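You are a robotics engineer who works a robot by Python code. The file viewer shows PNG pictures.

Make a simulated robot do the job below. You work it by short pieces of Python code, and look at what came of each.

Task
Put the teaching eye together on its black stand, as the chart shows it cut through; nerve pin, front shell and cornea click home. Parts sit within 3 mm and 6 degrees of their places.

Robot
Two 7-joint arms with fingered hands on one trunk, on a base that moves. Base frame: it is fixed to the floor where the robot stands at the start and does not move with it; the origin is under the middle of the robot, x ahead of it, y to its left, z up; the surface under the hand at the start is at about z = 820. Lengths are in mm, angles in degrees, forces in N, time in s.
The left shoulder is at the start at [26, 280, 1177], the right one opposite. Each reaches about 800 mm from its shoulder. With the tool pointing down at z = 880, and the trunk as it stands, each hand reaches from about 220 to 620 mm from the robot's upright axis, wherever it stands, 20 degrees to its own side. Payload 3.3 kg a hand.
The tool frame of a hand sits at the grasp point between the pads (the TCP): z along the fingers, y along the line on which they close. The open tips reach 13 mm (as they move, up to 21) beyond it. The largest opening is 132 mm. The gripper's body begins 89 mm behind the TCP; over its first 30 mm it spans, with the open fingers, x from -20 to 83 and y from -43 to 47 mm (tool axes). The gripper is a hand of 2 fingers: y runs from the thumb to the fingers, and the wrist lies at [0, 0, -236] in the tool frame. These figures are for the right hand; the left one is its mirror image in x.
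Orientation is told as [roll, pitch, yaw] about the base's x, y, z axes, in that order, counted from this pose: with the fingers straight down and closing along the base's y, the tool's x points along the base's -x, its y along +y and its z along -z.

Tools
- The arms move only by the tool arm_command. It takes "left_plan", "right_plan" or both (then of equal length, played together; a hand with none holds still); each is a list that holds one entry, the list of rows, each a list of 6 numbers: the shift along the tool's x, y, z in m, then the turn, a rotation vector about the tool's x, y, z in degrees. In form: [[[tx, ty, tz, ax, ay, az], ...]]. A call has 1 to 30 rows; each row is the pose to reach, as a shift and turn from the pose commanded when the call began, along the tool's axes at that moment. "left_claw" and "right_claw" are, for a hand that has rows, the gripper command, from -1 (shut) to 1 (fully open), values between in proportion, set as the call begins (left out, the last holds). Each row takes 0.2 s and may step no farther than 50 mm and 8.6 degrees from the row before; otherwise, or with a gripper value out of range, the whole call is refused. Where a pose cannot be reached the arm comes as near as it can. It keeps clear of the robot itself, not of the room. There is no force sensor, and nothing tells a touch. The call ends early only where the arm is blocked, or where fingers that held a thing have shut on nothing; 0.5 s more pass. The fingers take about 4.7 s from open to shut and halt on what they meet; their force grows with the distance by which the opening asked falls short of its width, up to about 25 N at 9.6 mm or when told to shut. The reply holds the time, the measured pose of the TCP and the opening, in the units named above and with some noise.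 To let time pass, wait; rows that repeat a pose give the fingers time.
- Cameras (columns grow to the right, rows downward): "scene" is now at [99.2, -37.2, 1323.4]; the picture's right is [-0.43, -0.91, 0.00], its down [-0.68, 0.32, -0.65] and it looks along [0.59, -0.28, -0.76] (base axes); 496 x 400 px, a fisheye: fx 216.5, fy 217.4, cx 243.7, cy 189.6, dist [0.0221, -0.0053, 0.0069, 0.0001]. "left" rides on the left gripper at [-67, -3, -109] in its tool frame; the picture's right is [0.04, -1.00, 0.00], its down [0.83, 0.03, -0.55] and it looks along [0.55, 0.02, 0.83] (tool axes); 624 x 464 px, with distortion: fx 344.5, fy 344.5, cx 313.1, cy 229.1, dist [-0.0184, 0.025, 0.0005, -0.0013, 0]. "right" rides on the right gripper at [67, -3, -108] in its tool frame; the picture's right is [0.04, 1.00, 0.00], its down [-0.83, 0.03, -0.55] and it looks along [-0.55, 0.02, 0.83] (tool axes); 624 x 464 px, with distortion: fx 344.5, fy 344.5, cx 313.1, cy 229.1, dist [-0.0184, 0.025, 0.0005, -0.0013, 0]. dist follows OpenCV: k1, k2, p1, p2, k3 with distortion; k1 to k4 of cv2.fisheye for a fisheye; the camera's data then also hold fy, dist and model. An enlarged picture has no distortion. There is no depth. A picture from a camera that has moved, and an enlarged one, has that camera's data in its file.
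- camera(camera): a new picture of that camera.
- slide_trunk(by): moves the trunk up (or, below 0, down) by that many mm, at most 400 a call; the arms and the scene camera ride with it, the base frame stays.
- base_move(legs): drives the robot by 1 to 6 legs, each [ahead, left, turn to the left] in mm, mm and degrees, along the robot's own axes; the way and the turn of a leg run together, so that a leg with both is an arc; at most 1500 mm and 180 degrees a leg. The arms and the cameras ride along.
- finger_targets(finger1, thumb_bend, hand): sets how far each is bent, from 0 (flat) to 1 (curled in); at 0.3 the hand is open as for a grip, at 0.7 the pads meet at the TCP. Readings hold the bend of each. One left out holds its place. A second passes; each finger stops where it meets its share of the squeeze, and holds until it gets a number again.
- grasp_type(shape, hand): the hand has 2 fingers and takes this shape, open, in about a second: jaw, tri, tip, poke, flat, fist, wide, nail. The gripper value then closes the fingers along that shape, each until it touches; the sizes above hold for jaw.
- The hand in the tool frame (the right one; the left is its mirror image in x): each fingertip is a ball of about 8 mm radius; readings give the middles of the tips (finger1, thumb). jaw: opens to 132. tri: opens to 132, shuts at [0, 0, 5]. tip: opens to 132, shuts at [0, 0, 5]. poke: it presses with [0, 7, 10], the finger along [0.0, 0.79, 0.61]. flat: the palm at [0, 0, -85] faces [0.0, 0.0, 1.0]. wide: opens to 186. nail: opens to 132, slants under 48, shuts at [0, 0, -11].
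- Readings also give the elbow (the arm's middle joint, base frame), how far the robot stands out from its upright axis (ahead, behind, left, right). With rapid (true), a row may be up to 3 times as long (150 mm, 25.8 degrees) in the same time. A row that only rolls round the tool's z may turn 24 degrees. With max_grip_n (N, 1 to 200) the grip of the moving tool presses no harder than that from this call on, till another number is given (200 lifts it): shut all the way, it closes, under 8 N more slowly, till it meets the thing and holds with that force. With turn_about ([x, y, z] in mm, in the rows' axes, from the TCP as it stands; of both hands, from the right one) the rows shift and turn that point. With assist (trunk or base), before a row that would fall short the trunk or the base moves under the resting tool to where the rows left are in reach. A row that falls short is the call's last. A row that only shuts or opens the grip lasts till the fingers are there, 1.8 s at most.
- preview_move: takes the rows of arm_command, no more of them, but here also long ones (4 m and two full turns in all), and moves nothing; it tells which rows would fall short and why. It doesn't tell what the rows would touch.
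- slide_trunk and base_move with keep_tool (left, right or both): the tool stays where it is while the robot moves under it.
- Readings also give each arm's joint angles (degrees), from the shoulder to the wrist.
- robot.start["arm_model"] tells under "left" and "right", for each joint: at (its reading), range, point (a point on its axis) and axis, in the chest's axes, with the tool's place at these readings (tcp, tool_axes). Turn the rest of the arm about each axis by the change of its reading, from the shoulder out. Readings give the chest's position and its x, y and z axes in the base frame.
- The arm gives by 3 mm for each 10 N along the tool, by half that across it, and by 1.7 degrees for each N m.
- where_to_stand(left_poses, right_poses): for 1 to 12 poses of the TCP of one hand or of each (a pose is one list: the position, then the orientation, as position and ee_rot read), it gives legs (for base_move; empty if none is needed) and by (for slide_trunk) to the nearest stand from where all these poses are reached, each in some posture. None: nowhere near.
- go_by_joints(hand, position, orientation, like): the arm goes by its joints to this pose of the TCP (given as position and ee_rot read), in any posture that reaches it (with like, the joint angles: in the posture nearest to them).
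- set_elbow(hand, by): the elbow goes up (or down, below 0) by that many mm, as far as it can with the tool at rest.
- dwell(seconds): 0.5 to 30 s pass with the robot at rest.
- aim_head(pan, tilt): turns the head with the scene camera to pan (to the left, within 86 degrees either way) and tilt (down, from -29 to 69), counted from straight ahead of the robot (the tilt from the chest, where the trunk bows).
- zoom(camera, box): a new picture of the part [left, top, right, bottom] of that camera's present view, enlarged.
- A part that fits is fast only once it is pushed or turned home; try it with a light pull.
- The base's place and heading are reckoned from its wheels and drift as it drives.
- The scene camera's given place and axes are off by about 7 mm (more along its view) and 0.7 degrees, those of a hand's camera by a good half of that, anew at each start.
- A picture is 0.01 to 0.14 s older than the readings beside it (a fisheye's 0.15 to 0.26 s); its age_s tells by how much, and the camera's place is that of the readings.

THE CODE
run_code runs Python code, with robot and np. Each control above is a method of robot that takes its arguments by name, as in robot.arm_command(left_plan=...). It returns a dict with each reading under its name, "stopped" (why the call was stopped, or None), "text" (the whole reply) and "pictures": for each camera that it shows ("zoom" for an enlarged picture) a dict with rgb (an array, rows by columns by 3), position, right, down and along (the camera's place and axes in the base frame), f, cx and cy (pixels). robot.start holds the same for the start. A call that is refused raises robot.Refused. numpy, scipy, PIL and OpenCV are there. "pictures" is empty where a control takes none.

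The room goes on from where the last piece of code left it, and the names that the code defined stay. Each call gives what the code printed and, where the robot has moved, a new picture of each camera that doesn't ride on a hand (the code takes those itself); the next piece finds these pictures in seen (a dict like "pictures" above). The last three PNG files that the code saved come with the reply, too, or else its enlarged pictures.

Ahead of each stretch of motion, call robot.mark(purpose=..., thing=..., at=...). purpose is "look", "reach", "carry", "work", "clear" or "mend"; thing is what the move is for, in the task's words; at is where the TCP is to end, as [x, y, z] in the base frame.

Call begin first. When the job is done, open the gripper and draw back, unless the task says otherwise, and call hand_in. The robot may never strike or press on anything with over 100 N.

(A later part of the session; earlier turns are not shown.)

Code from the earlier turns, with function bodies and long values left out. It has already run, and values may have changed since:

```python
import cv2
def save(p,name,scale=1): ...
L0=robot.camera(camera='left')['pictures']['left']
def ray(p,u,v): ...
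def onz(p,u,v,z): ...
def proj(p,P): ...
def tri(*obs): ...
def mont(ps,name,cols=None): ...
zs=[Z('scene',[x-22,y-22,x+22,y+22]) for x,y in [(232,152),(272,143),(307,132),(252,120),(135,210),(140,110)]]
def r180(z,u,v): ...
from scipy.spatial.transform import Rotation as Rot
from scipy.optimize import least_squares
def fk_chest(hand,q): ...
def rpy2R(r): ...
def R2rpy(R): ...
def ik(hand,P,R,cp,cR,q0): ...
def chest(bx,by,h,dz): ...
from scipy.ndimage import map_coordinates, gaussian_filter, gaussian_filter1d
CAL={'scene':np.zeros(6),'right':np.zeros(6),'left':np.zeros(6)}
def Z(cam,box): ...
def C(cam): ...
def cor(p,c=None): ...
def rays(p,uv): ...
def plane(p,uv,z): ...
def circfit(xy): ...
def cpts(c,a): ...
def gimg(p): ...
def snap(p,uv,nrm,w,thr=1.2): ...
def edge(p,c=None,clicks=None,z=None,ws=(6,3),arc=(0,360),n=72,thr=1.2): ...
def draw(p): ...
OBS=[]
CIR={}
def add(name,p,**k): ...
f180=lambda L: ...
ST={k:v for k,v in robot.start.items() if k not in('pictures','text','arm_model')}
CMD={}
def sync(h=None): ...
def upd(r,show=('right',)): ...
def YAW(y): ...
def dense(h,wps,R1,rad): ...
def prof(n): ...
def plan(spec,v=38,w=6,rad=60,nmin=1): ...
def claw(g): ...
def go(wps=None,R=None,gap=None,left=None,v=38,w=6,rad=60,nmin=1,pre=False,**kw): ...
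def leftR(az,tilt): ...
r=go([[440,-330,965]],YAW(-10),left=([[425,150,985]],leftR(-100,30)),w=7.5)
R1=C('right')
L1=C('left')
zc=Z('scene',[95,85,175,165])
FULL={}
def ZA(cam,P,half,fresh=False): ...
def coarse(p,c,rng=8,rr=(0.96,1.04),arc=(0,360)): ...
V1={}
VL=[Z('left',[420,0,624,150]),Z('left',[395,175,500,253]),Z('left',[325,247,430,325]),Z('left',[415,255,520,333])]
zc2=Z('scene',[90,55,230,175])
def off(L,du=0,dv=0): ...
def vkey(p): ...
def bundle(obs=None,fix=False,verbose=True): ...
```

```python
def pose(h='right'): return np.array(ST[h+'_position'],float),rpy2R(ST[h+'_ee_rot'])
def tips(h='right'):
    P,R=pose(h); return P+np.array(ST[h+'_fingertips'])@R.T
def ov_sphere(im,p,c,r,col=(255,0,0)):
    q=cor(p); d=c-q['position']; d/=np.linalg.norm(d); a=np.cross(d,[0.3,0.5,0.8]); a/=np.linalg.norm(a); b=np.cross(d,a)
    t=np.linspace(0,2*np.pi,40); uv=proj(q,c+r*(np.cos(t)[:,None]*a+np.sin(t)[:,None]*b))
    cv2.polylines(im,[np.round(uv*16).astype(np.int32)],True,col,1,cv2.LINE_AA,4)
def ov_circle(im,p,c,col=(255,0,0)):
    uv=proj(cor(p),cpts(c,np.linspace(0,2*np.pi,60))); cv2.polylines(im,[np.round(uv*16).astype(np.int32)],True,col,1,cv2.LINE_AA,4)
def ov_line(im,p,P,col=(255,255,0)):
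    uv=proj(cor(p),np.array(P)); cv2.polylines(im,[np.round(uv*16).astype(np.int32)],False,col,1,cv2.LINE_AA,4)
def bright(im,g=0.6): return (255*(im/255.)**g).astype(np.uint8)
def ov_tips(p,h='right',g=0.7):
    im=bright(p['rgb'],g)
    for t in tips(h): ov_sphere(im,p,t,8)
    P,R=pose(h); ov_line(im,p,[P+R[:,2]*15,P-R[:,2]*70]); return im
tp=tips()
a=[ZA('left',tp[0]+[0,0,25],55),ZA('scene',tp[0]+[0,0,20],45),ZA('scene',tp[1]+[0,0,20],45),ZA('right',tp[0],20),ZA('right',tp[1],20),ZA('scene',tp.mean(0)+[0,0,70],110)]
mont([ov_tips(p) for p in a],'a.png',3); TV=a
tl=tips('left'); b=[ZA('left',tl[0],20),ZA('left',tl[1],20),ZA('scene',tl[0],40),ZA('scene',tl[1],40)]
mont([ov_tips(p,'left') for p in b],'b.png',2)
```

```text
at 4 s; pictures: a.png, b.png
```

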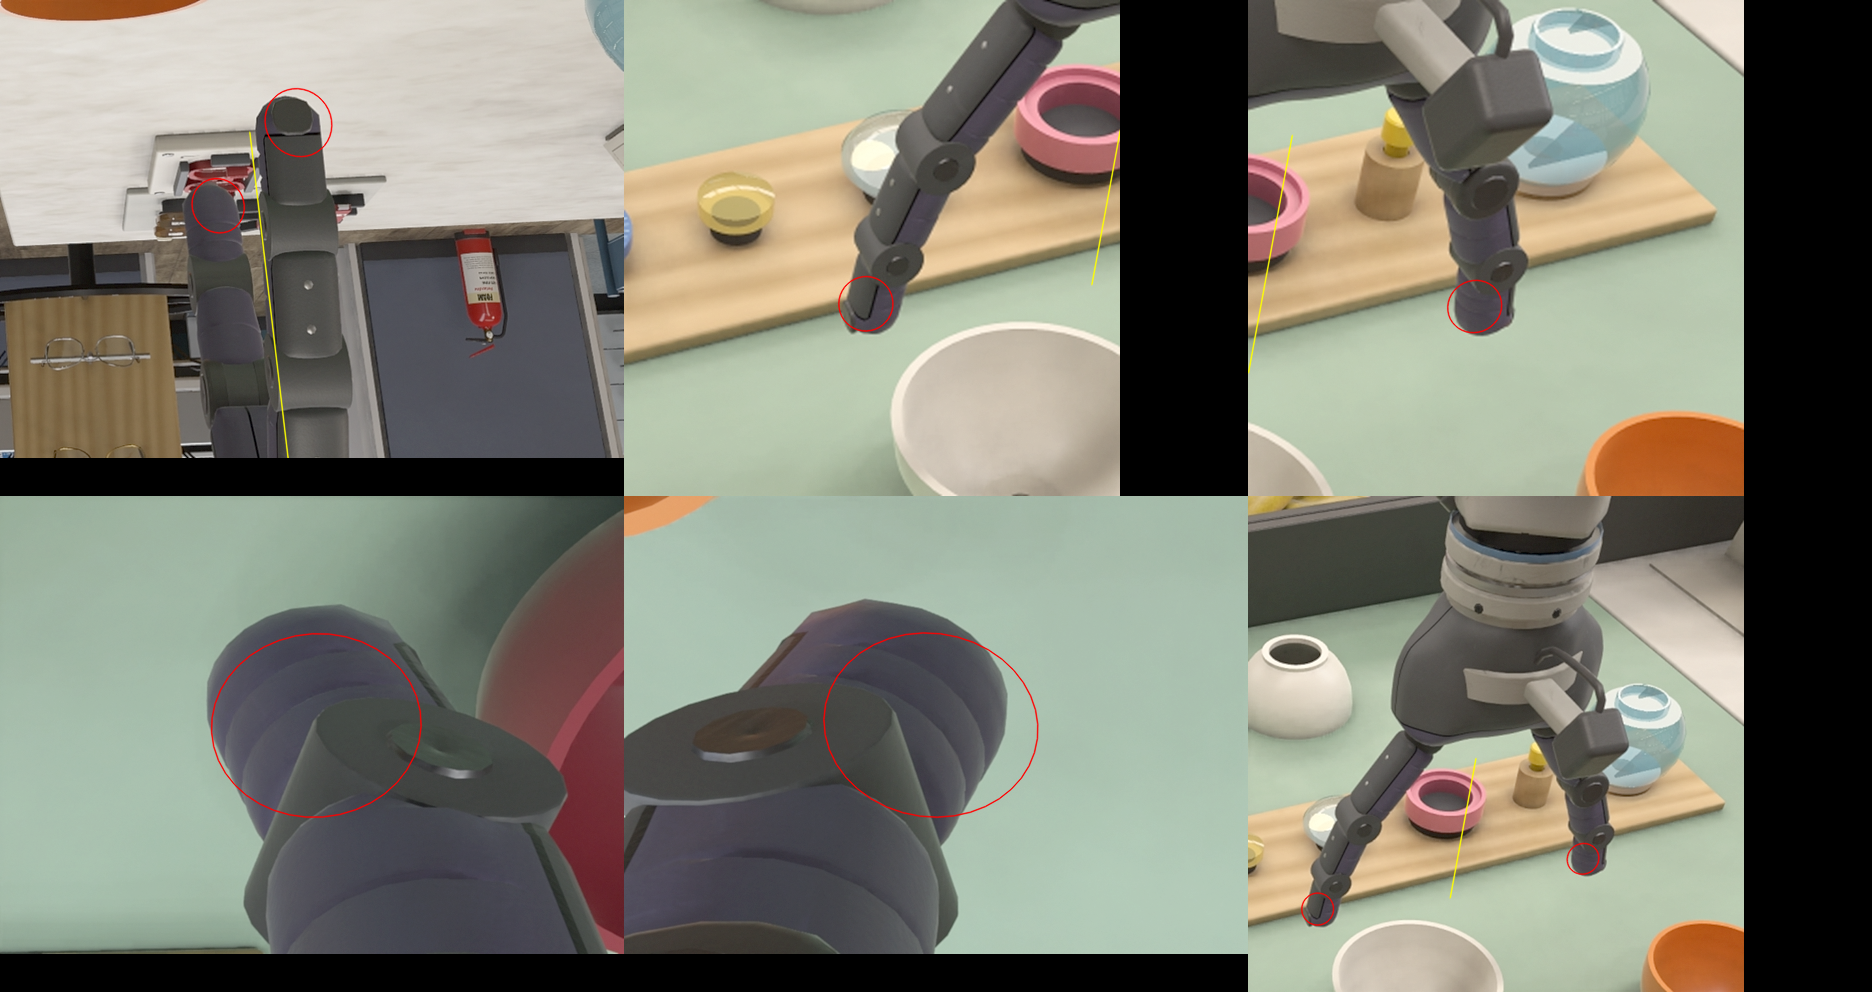

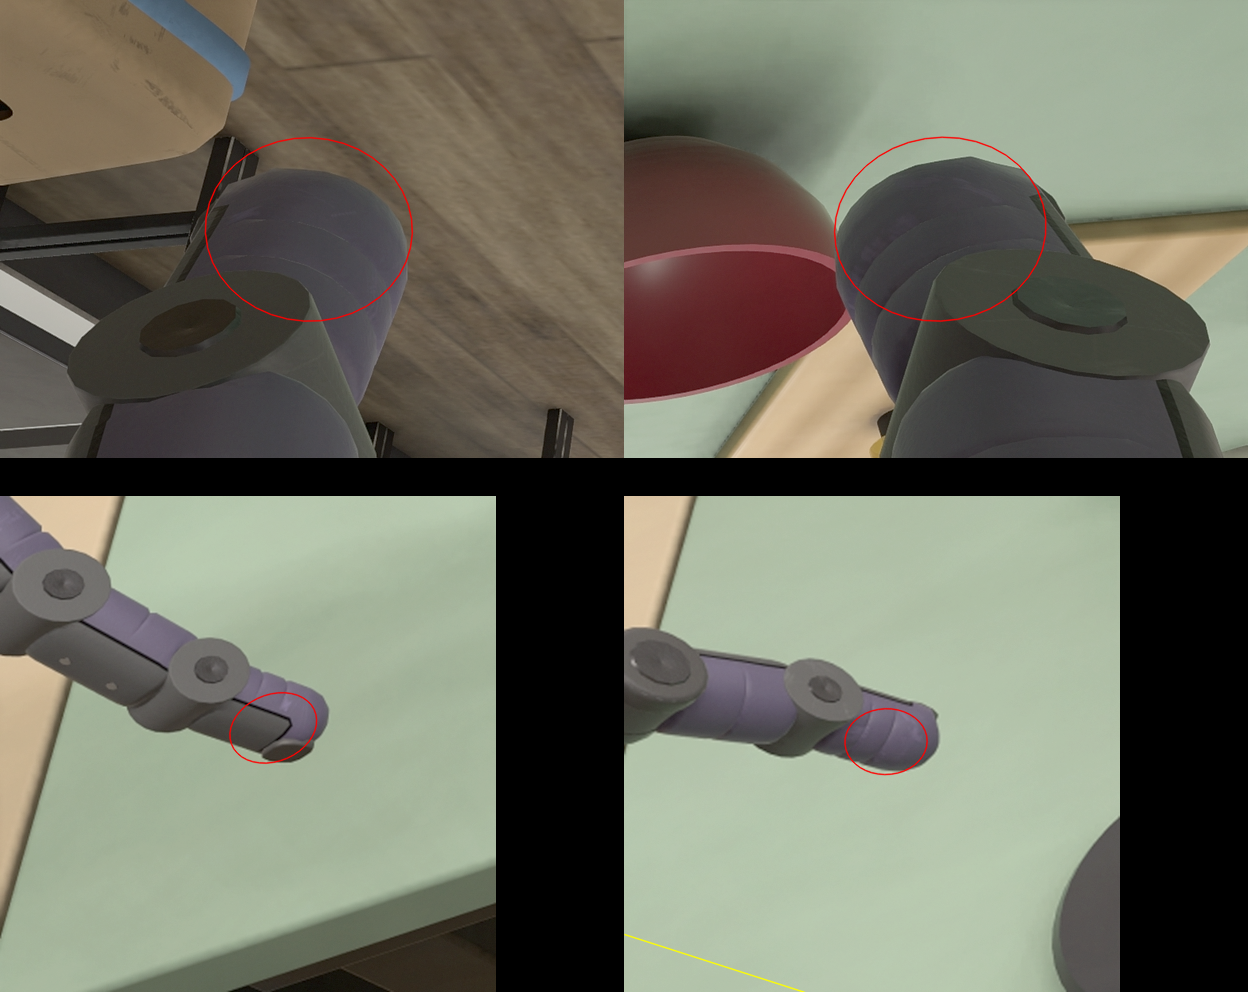

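```python
PTS=[(a[0],(289,128),tp[0]),(a[0],(212,208),tp[1]),(a[1],(249,307),tp[0]),(a[2],(235,308),tp[1]),(a[3],(311,201),tp[0]),(a[4],(276,197),tp[1]),
     (b[0],(304,261),tl[0]),(b[1],(318,250),tl[1]),(b[2],(285,227),tl[0]),(b[3],(274,241),tl[1])]
def slim(p): return {k:v for k,v in p.items() if k not in('rgb','_g','_e')}
def bundle(obs=None,fix=False,verbose=True,pts=None):
    obs=OBS if obs is None else obs; pts=([] if fix else PTS) if pts is None else pts
    names=sorted({o[0] for o in obs}); cams=['scene','right','left']; vk=sorted({vkey(o[1]) for o in obs}|{vkey(o[0]) for o in pts})
    x0=np.r_[np.concatenate([CAL[c] for c in cams]),np.concatenate([CIR[n] for n in names]),np.zeros(6*len(vk))]
    sub=[(names.index(n),slim(p),e[np.linspace(0,len(e)-1,min(len(e),20)).astype(int)],vk.index(vkey(p))) for n,p,e in obs]
    sp=[(slim(p),uv,P,vk.index(vkey(p))) for p,uv,P in pts]
    sg=np.r_[[.7]*3,7,7,10,[.4]*3,4,4,6,[.4]*3,4,4,6]; o2=18+4*len(names)
    def f(x,sep=False):
        out=[]; Q={}
        def getq(p,j):
            if j not in Q:
                k=cams.index(p['cam']); Q[j]=cor(p,x[6*k:6*k+6]+x[o2+6*j:o2+6*j+6])
            return dict(Q[j],f=p['f'],cx=p['cx'],cy=p['cy'])
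        for i,p,e,j in sub:
            q=getq(p,j); c=x[18+4*i:22+4*i]
            g=lambda uv:np.linalg.norm(plane(q,uv,c[2])[:,:2]-c[:2],axis=1)-c[3]
            r=g(e); out.append(r/np.hypot(g(e+[1,0])-r,g(e+[0,1])-r)/0.7)
        for p,uv,P,j in sp:
            q=getq(p,j); out.append((proj(q,P)[0]-uv)*((P-q['position'])@q['along'])/q['f']/0.6)
        if sep: return out
        return np.r_[np.concatenate(out),(x[:18]-x0[:18])/sg*300 if fix else x[:18]/sg,x[o2:]/np.tile([.1,.1,.1,.5,.5,.5],len(vk))]
    s=least_squares(f,x0,loss='soft_l1',f_scale=2.5,max_nfev=25); x=s.x; sd=np.sqrt(np.diag(np.linalg.pinv(s.jac.T@s.jac)))
    for k,c in enumerate(cams):
        if not fix: CAL[c]=x[6*k:6*k+6]; print(c,np.round(CAL[c],2).tolist(),np.round(sd[6*k:6*k+6],2).tolist())
    for i,n in enumerate(names): CIR[n]=x[18+4*i:22+4*i]; print(n,CIR[n],sd[18+4*i:22+4*i])
    if verbose:
        for j,v in enumerate(vk): print(v[0],np.array(v[1:4]),np.round(x[o2+6*j:o2+6*j+6],2).tolist())
        print([round(float(np.sqrt((r**2).mean())),1) for r in f(x,True)])
for n in ['white_o','red_i','orange_i','iris_i','stand_h','front_i']:
    add(n,ZA('scene',CIR[n],65),ws=(3,2))
bundle()
# chart
q=cor(zc2); BL=onz(q,374/2,869/2,821); BR=onz(q,948/2,743/2,821)
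ex=(BR-BL)/np.linalg.norm(BR-BL)
def inter(o,d,P,n): return o+d*((P-o)@n)/(d@n)
TL=inter(*ray(q,174/2,388/2),BL,ex); TR=inter(*ray(q,858/2,308/2),BR,ex)
print(BL,BR,TL,TR)
ey=(TL-BL+TR-BR); ey/=np.linalg.norm(ey); nn=np.cross(ex,ey)
q=cor(zc); cp=lambda u,v: inter(*ray(q,u/2-.25,v/2-.25),BL,nn)
A_,B_=cp(381,547),cp(776,478); sc=np.linalg.norm(A_-B_)/100; O=(cp(476,895)+cp(914,800))/2; print(sc)
X,Y=np.meshgrid(np.arange(-65,65,1/8),np.arange(150,-5,-1/8))
uv=proj(q,O+sc*(X.reshape(-1,1)*ex+Y.reshape(-1,1)*ey)).astype(np.float32).reshape(X.shape+(2,))
im=cv2.remap(zc['rgb'],uv[...,0],uv[...,1],cv2.INTER_CUBIC)
for y in range(0,150,10):
    cv2.line(im,(0,(150-y)*8),(1040,(150-y)*8),(90,90,255),1); cv2.putText(im,str(y),(2,(150-y)*8-2),0,0.5,(0,0,255))
for x in range(-60,61,10): cv2.line(im,((x+65)*8,0),((x+65)*8,1240),(90,90,255),1)
save(im,'a.png')
```

```text
white_o scene [ 456.4 -331.8  877.4   50. ] 72 0.08
red_i scene [ 530.1 -121.2  870.7   42.6] 72 0.05
orange_i scene [ 387.2 -501.3  873.8   39. ] 72 0.06
iris_i scene [ 658.6 -239.9  845.1    7.8] 72 0.06
stand_h scene [555.6 103.9 855.6   5.6] 72 0.04
front_i scene [ 827.6 -445.5  872.8   21.7] 70 0.12
scene [0.23, 0.34, 0.42, 8.97, -1.42, -6.57] [0.09, 0.09, 0.09, 0.78, 0.63, 0.59]
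right [-0.28, 0.15, -0.25, 1.84, 3.29, 4.48] [0.08, 0.09, 0.09, 0.59, 0.49, 0.5]
left [0.25, 0.11, 0.45, -2.32, -3.59, -5.11] [0.11, 0.11, 0.11, 0.72, 0.64, 0.83]
front_i [ 831.8 -442.9  871.7   21.8] [0.9 0.6 0.6 0. ]
iris_i [ 661.5 -237.5  844.     7.9] [0.4 0.4 0.4 0. ]
orange_i [ 390.5 -500.8  873.    39. ] [0.4 0.5 0.4 0.1]
red_i [ 532.  -119.1  869.9   42.7] [0.3 0.3 0.3 0.1]
ring_i [ 633.1 -465.6  851.    20. ] [0.7 0.6 0.7 0.1]
stand_h [556.1 106.6 855.3   5.7] [0.5 0.3 0.5 0. ]
white_o [ 459.1 -330.5  876.6   50.2] [0.3 0.4 0.3 0.1]
left [ 446.4  260.3 1046.9] [0.01, 0.01, 0.03, -0.04, -0.05, -0.03]
right [ 237.1 -277.8 1265.6] [0.0, -0.02, -0.07, -0.45, -0.15, -0.22]
right [ 371.4 -320.1 1076.9] [-0.02, 0.03, 0.05, 0.49, 0.2, 0.25]
scene [  99.2  -37.2 1323.4] [0.01, 0.01, 0.01, 0.1, 0.04, -0.11]
scene [ 100.5  -35.7 1323.5] [-0.0, 0.0, -0.0, -0.06, -0.05, 0.1]
[0.3, 0.3, 0.3, 0.5, 0.2, 0.3, 0.2, 0.3, 0.2, 0.3, 0.2, 0.3, 0.2, 0.3, 0.4, 0.6, 0.3, 1.5, 1.1, 0.3, 0.4, 0.3, 0.3, 0.2, 0.2, 0.2, 0.4, 0.3, 0.3, 0.9, 0.6, 0.5, 1.2, 0.7, 1.3, 1.5, 1.0, 0.5]
[807.5 150.7 821. ] [ 770.6 -270.5  821. ] [ 957.8  137.5 1084.5] [ 915.6 -283.2 1085.9]
1.5107080737352394
at 4 s; pictures: a.png
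```

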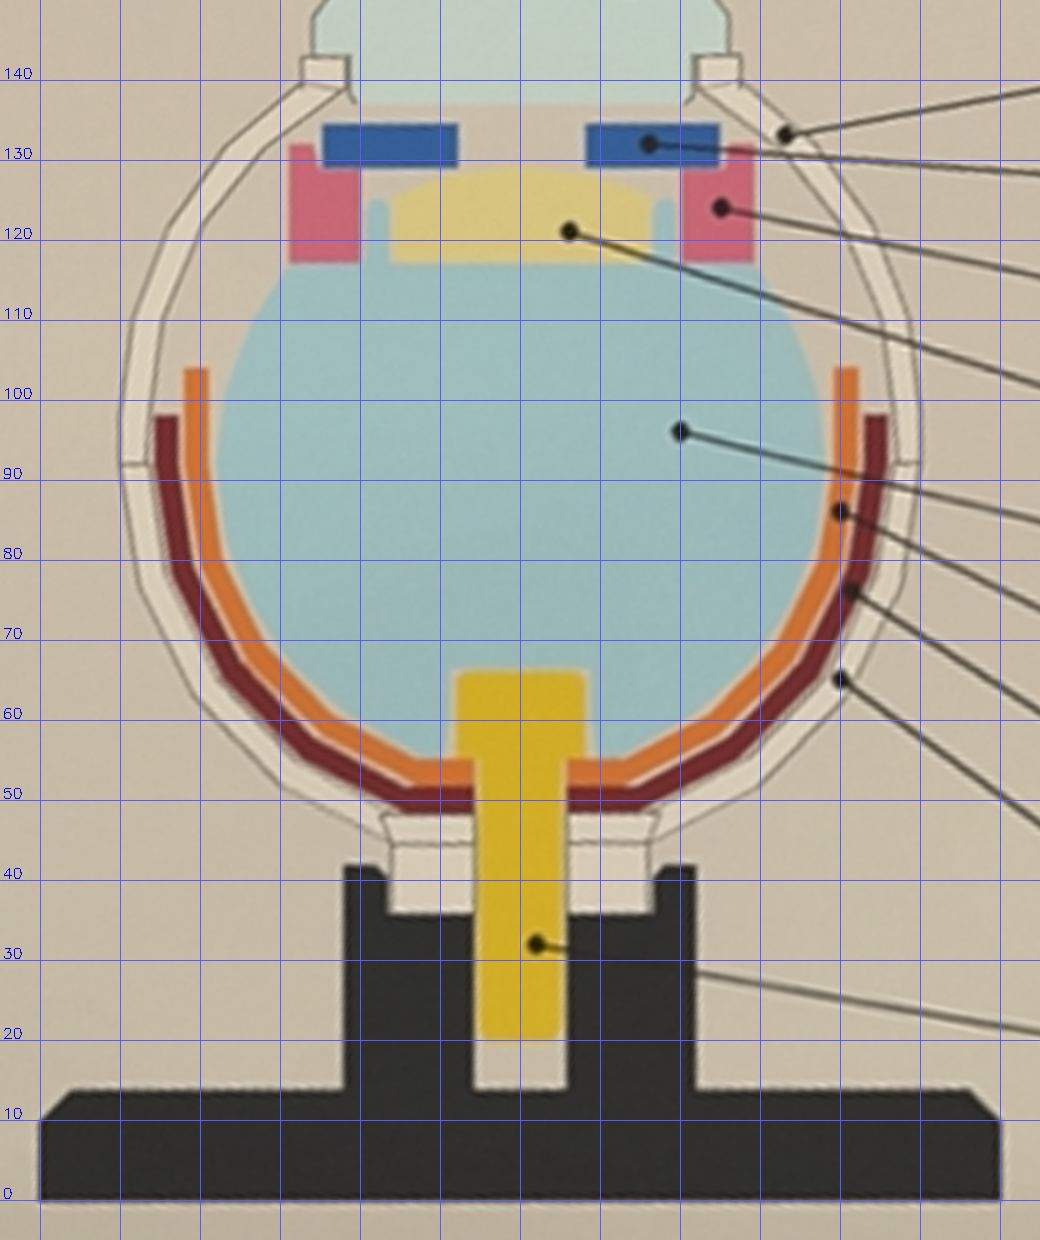

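```python
sync()
robot.mark(purpose='reach',thing='back shell',at=[459,-330.5,880])
r=go([[459.1,-330.5,925],[459.1,-330.5,880]],YAW(-10),gap=116,v=25)
def check(name,cam='right',half=None,**k):
    p=ZA(cam,CIR[name],half or CIR[name][3]*1.3); c,e,s=edge(p,CIR[name],**k); print(name,cam,c,len(e),round(s,2)); return p,c
p,c=check('white_o')
tp=tips()
mont([ov_tips(p),np.rot90(ov_tips(ZA('left',tp.mean(0),60)),2),ov_tips(ZA('scene',tp.mean(0),80))],'a.png')
```

```text
right [461.2, -330.0, 877.7] [-0.1, 0.1, -10.0] gap 112.7 tips [[0.0, 65.1, 5.6], [0.1, -65.5, 4.6]] q [111.7, 31.7, -127.0, 81.7, -66.2, 20.3, 58.7] cmd [ 459.1 -330.5  880. ]
white_o right [ 458.7 -330.   876.6   50.3] 72 0.05
at 5 s; pictures: scene, a.png
```

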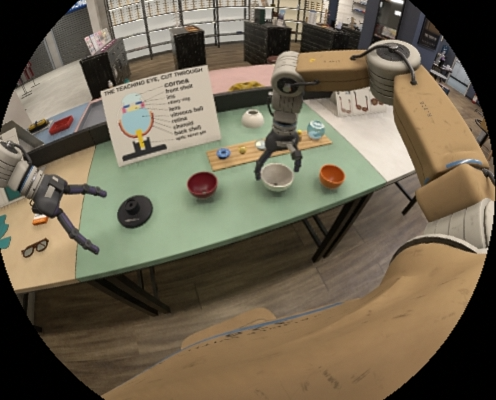

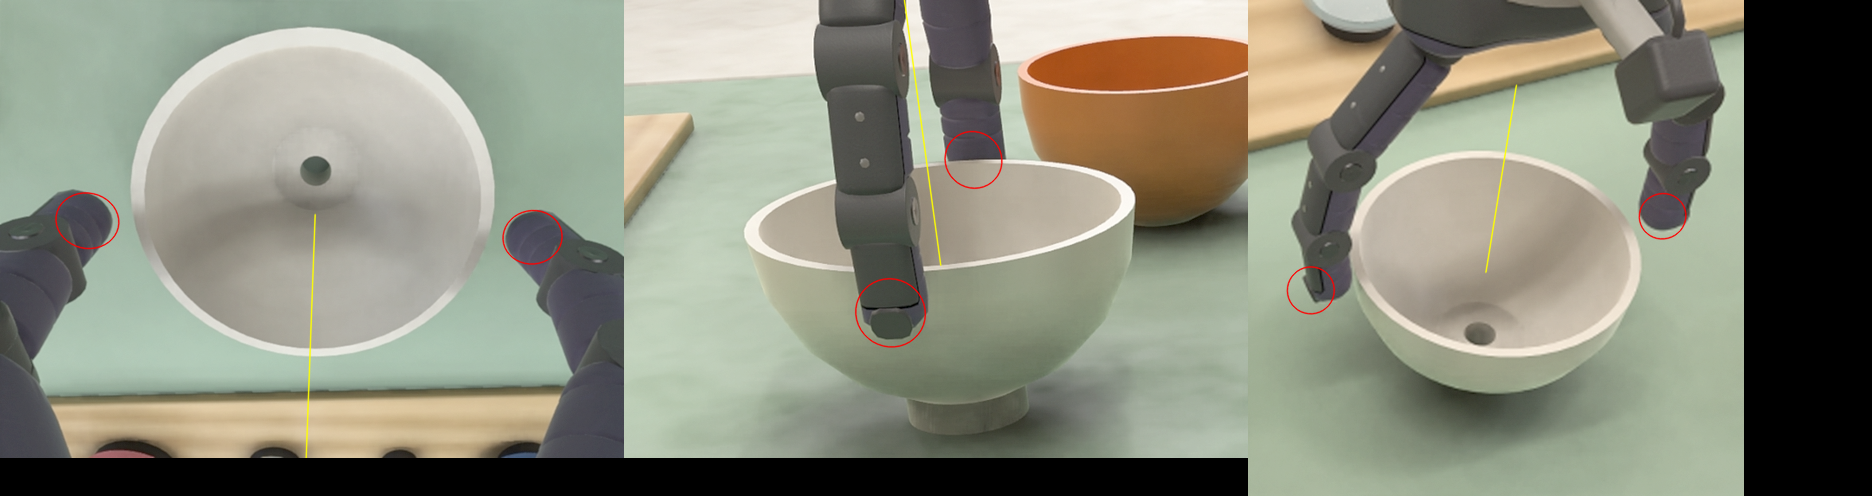

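```python
CMD['right']=(np.array([461.3,-330.5,877.0]),YAW(-10))
CMD['left']=(np.array([425,150,985.]),leftR(-100,30))
r=go([[458.9,-330.3,875.5]],YAW(-10),gap=0,nmin=3,max_grip_n=10)
print(r['text'][:60],r['right_bend'])
p,c=check('white_o')
tp=tips()
mont([ov_tips(p),np.rot90(ov_tips(ZA('left',tp.mean(0),60)),2),ov_tips(ZA('scene',tp.mean(0),80))],'a.png')
```

```text
right [459.0, -330.0, 877.8] [-0.1, -0.1, -10.0] gap 90.0 tips [[0.4, 52.4, 5.4], [0.8, -56.1, 5.0]] q [111.7, 32.2, -126.8, 82.7, -66.2, 19.6, 59.3] cmd [ 458.9 -330.3  875.5]
time_s: 7.2
left_position: [424.6, 150.2, 985.6]
left_ee_rot [0.43, 0.42]
white_o right [ 458.  -330.7  876.6   48.9] 36 0.24
at 7 s; pictures: scene, a.png
```

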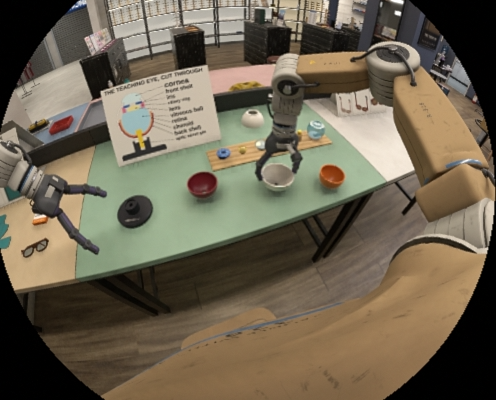

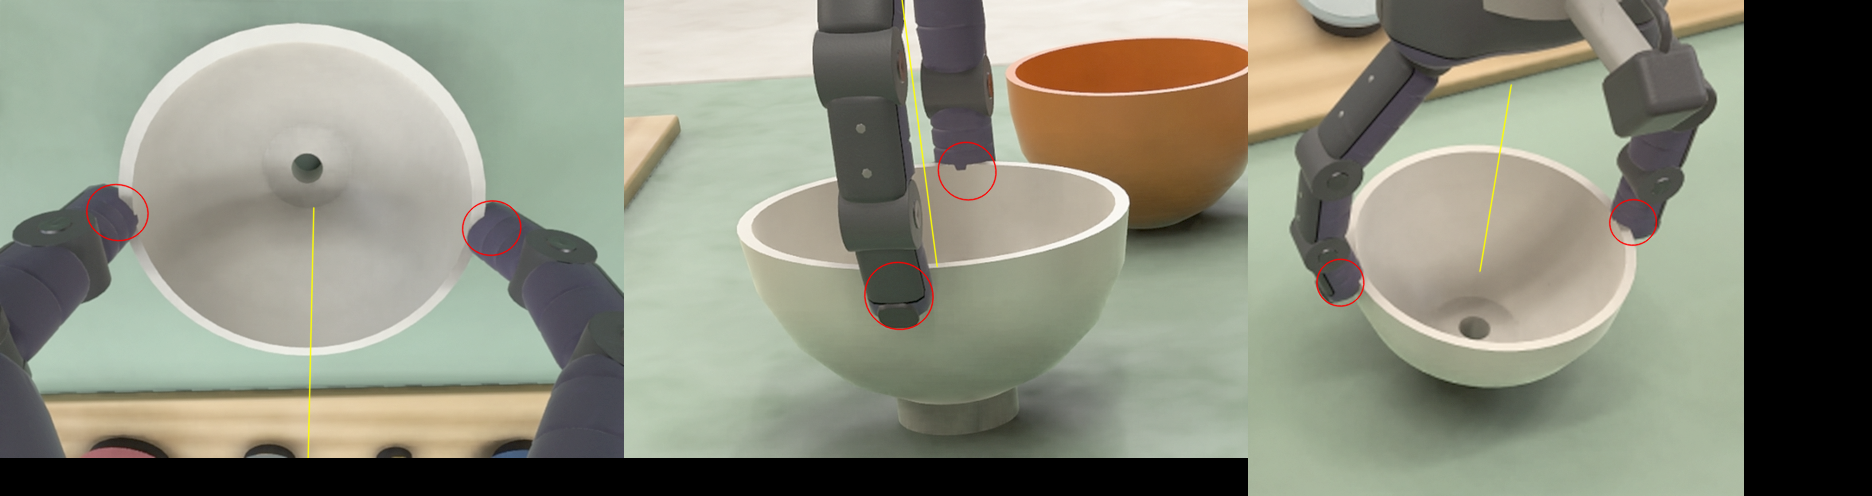

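```python
def c3(c,a):
    Rm=Rot.from_rotvec(np.radians([c[4],c[5],0])).as_matrix()
    return np.array(c[:3])+np.c_[c[3]*np.cos(a),c[3]*np.sin(a),0*a]@Rm.T
def fit3(ps,c,ws=(8,4,2.5),freer=False,n=90,thr=1.2,crs=0,tilt=True):
    "5-dof circle (known radius) from several zooms; c=[x,y,z,r,tiltx,tilty]"
    c=np.r_[c,0,0] if len(c)==4 else np.array(c,float); a=np.linspace(0,2*np.pi,n,endpoint=False)
    for p in ps: gimg(p)
    qs=[cor(slim(p)) for p in ps]
    def res(x,es):
        nrm=Rot.from_rotvec(np.radians([x[4],x[5],0])).apply([0,0,1]); out=[]
        for q,e in zip(qs,es):
            if len(e)==0: out.append(np.zeros(0)); continue
            def g(uv):
                d=rays(q,uv); X=q['position']+d*(((x[:3]-q['position'])@nrm)/(d@nrm))[:,None]; return np.linalg.norm(X-x[:3],axis=1)-x[3]
            r=g(e); out.append(r/np.hypot(g(e+[1,0])-r,g(e+[0,1])-r))
        return out
    def solve(c,es): return least_squares(lambda x:np.r_[np.concatenate(res(np.r_[x[:3],x[3] if freer else c[3],x[4:] if tilt else c[4:]],es)),0.01*(x-c)],c,loss='cauchy',f_scale=1.0).x
    if crs: c=solve(c,[coarse(p,c[:4],crs) for p in ps])
    for w in ws:
        es=[]
        for p,q in zip(ps,qs):
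            uv=proj(q,c3(c,a)); t=proj(q,c3(c,a+.01))-uv; t/=np.linalg.norm(t,axis=1)[:,None]
            es.append(snap(p,uv,np.c_[t[:,1],-t[:,0]],w,thr))
        c=solve(c,es)
    rs=res(c,es)
    for p,e,r in zip(ps,es,rs): p['_e']=[e[np.abs(r)<1.5]] if len(e) else []
    print('fit',c,[(p['cam'],int((np.abs(r)<1.5).sum()),round(float(np.median(np.abs(r))),2) if len(r) else None) for p,r in zip(ps,rs)])
    return c
def up(p,im): return np.ascontiguousarray(np.rot90(im,2)) if p['cam']=='left' else im
ps=[ZA(k,CIR['white_o'],62) for k in ('right','left','scene')]
c=fit3(ps,CIR['white_o'],crs=6)
for p in ps: fit3([p],c,ws=(4,2.5))
mont([up(p,draw(p)) for p in ps],'a.png')
zf=[ZA('scene',tp[0]+[0,-5,45],50),ZA('right',tp[0]+[0,0,10],30),ZA('right',tp[1]+[0,0,10],30)]; mont([bright(p['rgb']) for p in zf],'b.png'); Pf=pose()
```

```text
fit [ 457.1 -332.5  876.6   50.2    0.8   -0.6] [('right', 42, 0.48), ('left', 61, 0.52), ('scene', 27, 1.08)]
fit [ 457.  -332.7  877.7   50.2    0.2   -0.9] [('right', 83, 0.11)]
fit [ 457.1 -334.5  875.9   50.2    0.8   -0.4] [('left', 61, 0.41)]
fit [ 459.4 -332.6  875.6   50.2    0.2   -0.4] [('scene', 77, 0.17)]
at 7 s; pictures: a.png, b.png
```

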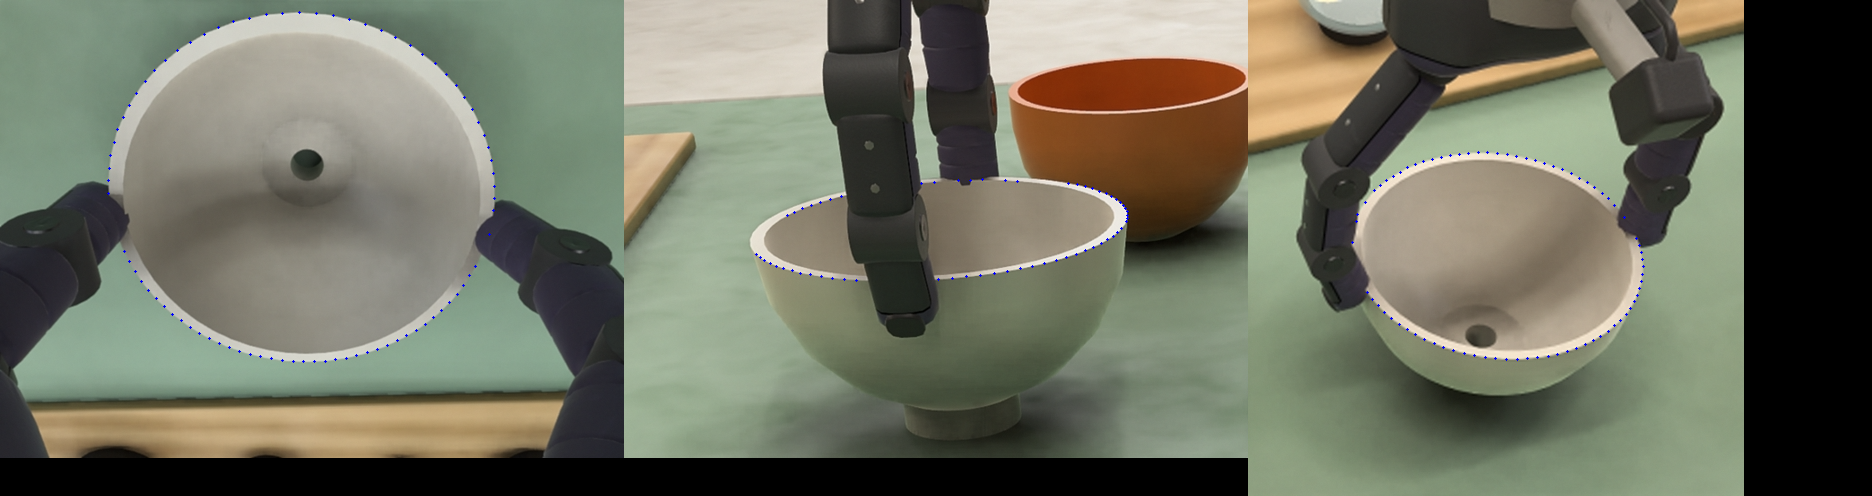

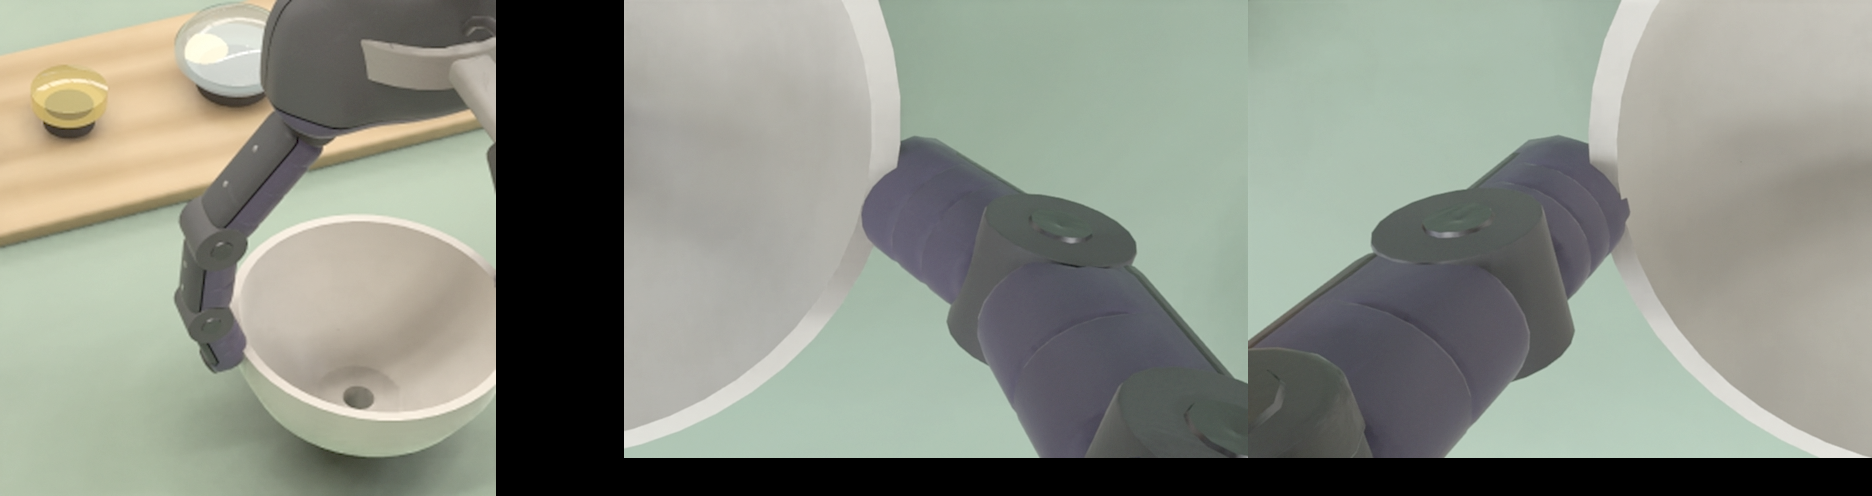

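```python
def toolpt(p,u,v,PR,x=10.5):
    P,R=PR; X=inter(*ray(cor(p),u,v),P+R[:,0]*x,R[:,0]); return R.T@(X-P)
print('DIP',toolpt(zf[0],212,324,Pf),toolpt(zf[1],1061-624,224,Pf),toolpt(zf[2],1457-1248,217,Pf),'PIP',toolpt(zf[0],223,250,Pf,12),'MCP~',toolpt(zf[0],305,125,Pf,0))
P1=(np.array([437.8,-329.7,968.4]),YAW(-10))
print('open DIP',toolpt(TV[1],898-624,265,P1),toolpt(TV[3],440,740-496,P1),'PIP',toolpt(TV[1],947-624,168,P1,12),'MCP~',toolpt(TV[1],1032-624,18,P1,0))
robot.mark(purpose='carry',thing='back shell',at=[556,107,914])
r=robot.slide_trunk(by=110)
for h in CMD: CMD[h]=(CMD[h][0]+[0,0,110],CMD[h][1])
upd(r,('left','right'));print(r['chest position'],r['chest axes'],r['stands out'])
def inhand(c):
    P,R=pose(); return R.T@(c[:3]-P)
P,R=pose()
c=fit3([ZA('right',P,62)],np.r_[P+[-2,-2.7,0],50.2],crs=5); print(inhand(c))
```

```text
DIP [ 10.5  61.6 -20.5] [ 10.5  58.6 -19.3] [ 10.5 -59.3 -19.5] PIP [ 12.   60.4 -54.5] MCP~ [  0.   32.1 -88.7]
open DIP [ 10.5  71.2 -18.5] [ 10.5  68.8 -17.8] PIP [ 12.   59.9 -51.1] MCP~ [ -0.   34.9 -85.8]
left [424.2, 150.4, 1093.1] [0.1, 30.0, 80.1] gap 132.0 tips [[-0.5, 74.2, 5.2], [-0.4, -75.0, 5.3]] q [98.8, 33.9, -84.2, 85.1, -79.1, 27.6, -42.6] cmd [ 425.  150. 1095.]
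right [458.1, -329.4, 986.9] [0.0, 0.0, -10.0] gap 89.7 tips [[0.4, 52.4, 5.4], [0.8, -56.1, 5.0]] q [97.5, 35.0, -101.7, 75.0, -83.9, 7.4, 49.8] cmd [ 458.9 -330.3  985.5]
[8.3, -1.9, 1285.9] [[0.9999, 0.0, -0.0128], [0.0, 1.0, 0.0003], [0.0128, -0.0003, 0.9999]] [509.0, 280.0, 486.0, 495.0]
fit [ 455.6 -332.5  984.8   50.2    0.5   -0.1] [('right', 82, 0.1)]
[ 2.  -3.4  2.1]
at 9 s; pictures: scene, 093_zoom.png
```

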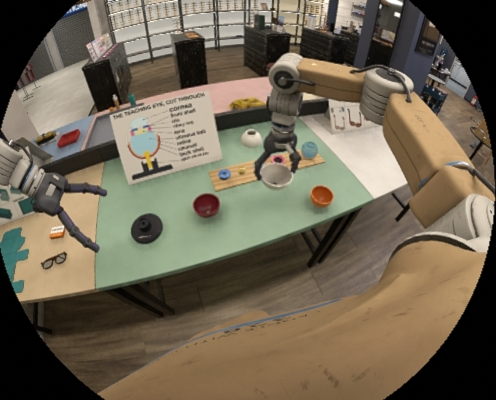

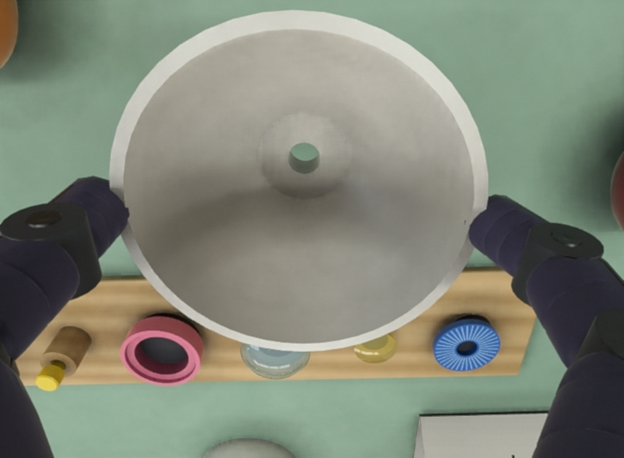

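```python
L0['cam']='left'
for a_,b_ in [((583,386),(742,192)),((594,290),(793,122)),((598,215),(832,60))]:
    print(tri((cor(L0),a_[0]/1.5,a_[1]/1.5),(cor(L1),b_[0]-624,b_[1])))
print(onz(cor(L1),868-624,0,820),onz(cor(L1),955-624,300,820))
save(C('left'),'a.png',1.5)
```

```text
(array([ 86.8, -91.9, 763.1]), [np.float64(1.192953964683451), np.float64(1.1929539646835199)])
(array([ 106.8, -138. ,  589.7]), [np.float64(1.315032220395387), np.float64(1.3150322203953446)])
(array([ 126.3, -190.6,  363.1]), [np.float64(4.190051038269039), np.float64(4.190051038268978)])
[383.1 149.1 820. ] [ 318.2 -577.   820. ]
at 9 s; pictures: a.png
```

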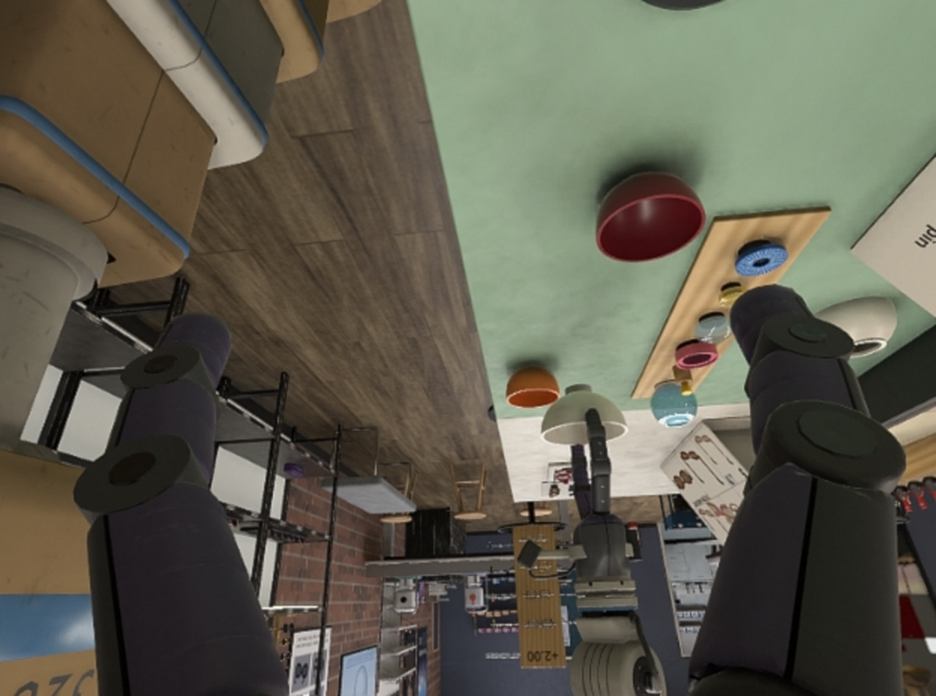

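```python
old={h:pose(h) for h in CMD}; ob=ST['robot x, y, heading']
r=robot.base_move(legs=[[146,-101,35]])
upd(r,('left','right')); nb=r['robot x, y, heading']; print(nb,r['chest position'],r['chest axes'])
Rz=Rot.from_euler('z',nb[2]-ob[2],degrees=True).as_matrix()
for h in CMD:
    CMD[h]=(np.r_[nb[:2],0]+Rz@(CMD[h][0]-np.r_[ob[:2],0]),Rz@CMD[h][1]); print(h,CMD[h][0],R2rpy(CMD[h][1]))
mont([C('right'),C('left')],'a.png')
```

```text
left [432.4, 312.3, 1095.3] [-0.2, 30.2, 114.3] gap 132.0 tips [[-0.5, 74.2, 5.2], [-0.4, -75.0, 5.3]] q [98.9, 34.1, -84.1, 85.4, -79.1, 27.6, -42.4] cmd [ 425.  150. 1095.]
right [728.6, -65.2, 987.7] [0.2, 0.0, 24.2] gap 89.7 tips [[0.4, 52.4, 5.4], [0.8, -56.1, 5.0]] q [97.7, 35.1, -101.6, 75.2, -84.0, 7.4, 49.9] cmd [ 458.9 -330.3  985.5]
[167.4, -49.7, 34.2] [171.8, -47.4, 1285.3] [[0.8269, 0.5622, -0.0123], [-0.5622, 0.827, 0.0003], [0.0103, 0.0067, 0.9999]]
left [ 432.2  310.7 1095. ] [  0.   30.  114.4]
right [731.5 -66.4 985.5] [ 0.   0.  24.4]
at 11 s; pictures: scene, a.png
```

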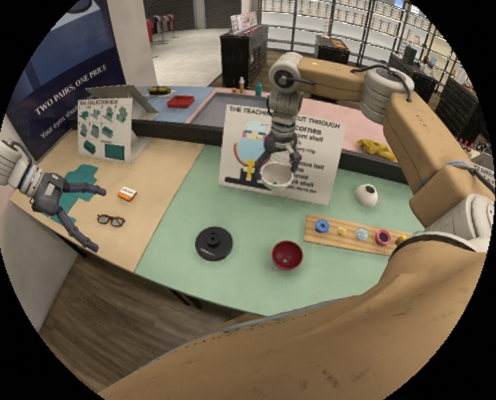

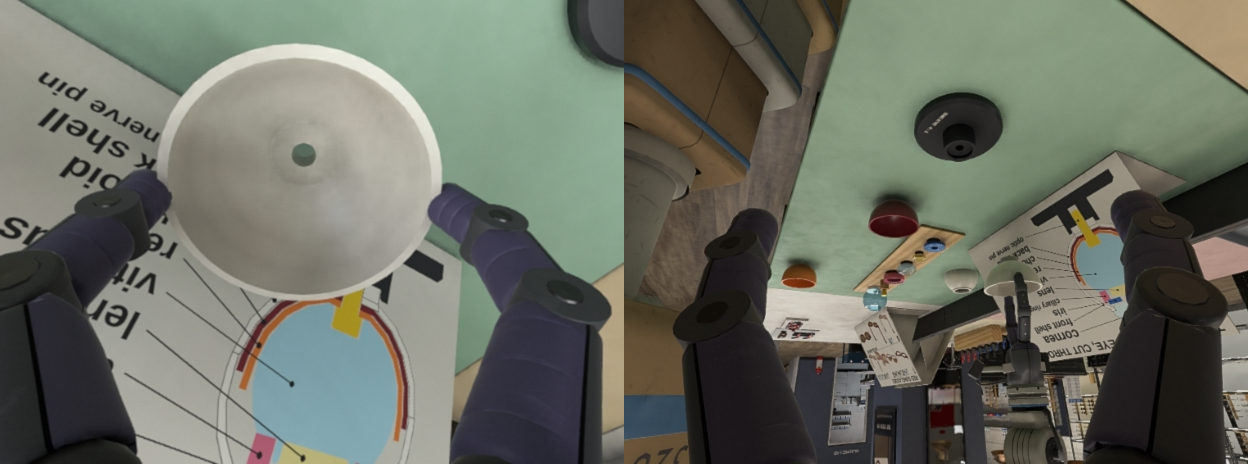

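```python
ims=[]
for n,cams in [('stand_h',['scene','left']),('red_i',['scene','left']),('iris_i',['scene','left']),('ring_i',['scene']),('front_i',['scene']),('orange_i',['left'])]:
    CIR[n+'2']=CIR[n].copy()
    for k in cams:
        p=ZA(k,CIR[n],65); uv=coarse(p,CIR[n],12,rr=(0.98,1.02))
        add(n+'2',p,clicks=uv,z=CIR[n][2],ws=(3,2)); ims.append(bright(draw(p)))
mont(ims,'a.png',3)
```

```text
stand_h2 scene [555.6 101.1 855.3   5.6] 72 0.06
stand_h2 left [555.4 101.3 855.3   5.7] 72 0.05
red_i2 scene [ 529.  -124.5  869.9   42.8] 72 0.06
red_i2 left [ 528.9 -123.1  869.9   42.7] 72 0.09
iris_i2 scene [ 657.3 -244.5  844.     7.9] 72 0.06
iris_i2 left [ 656.8 -242.2  844.     7.8] 71 0.08
ring_i2 scene [ 626.1 -472.2  851.    20. ] 72 0.04
front_i2 scene [ 825.5 -452.2  871.7   21.9] 70 0.09
orange_i2 left [ 383.4 -503.   873.    39. ] 72 0.13
at 11 s; pictures: a.png
```

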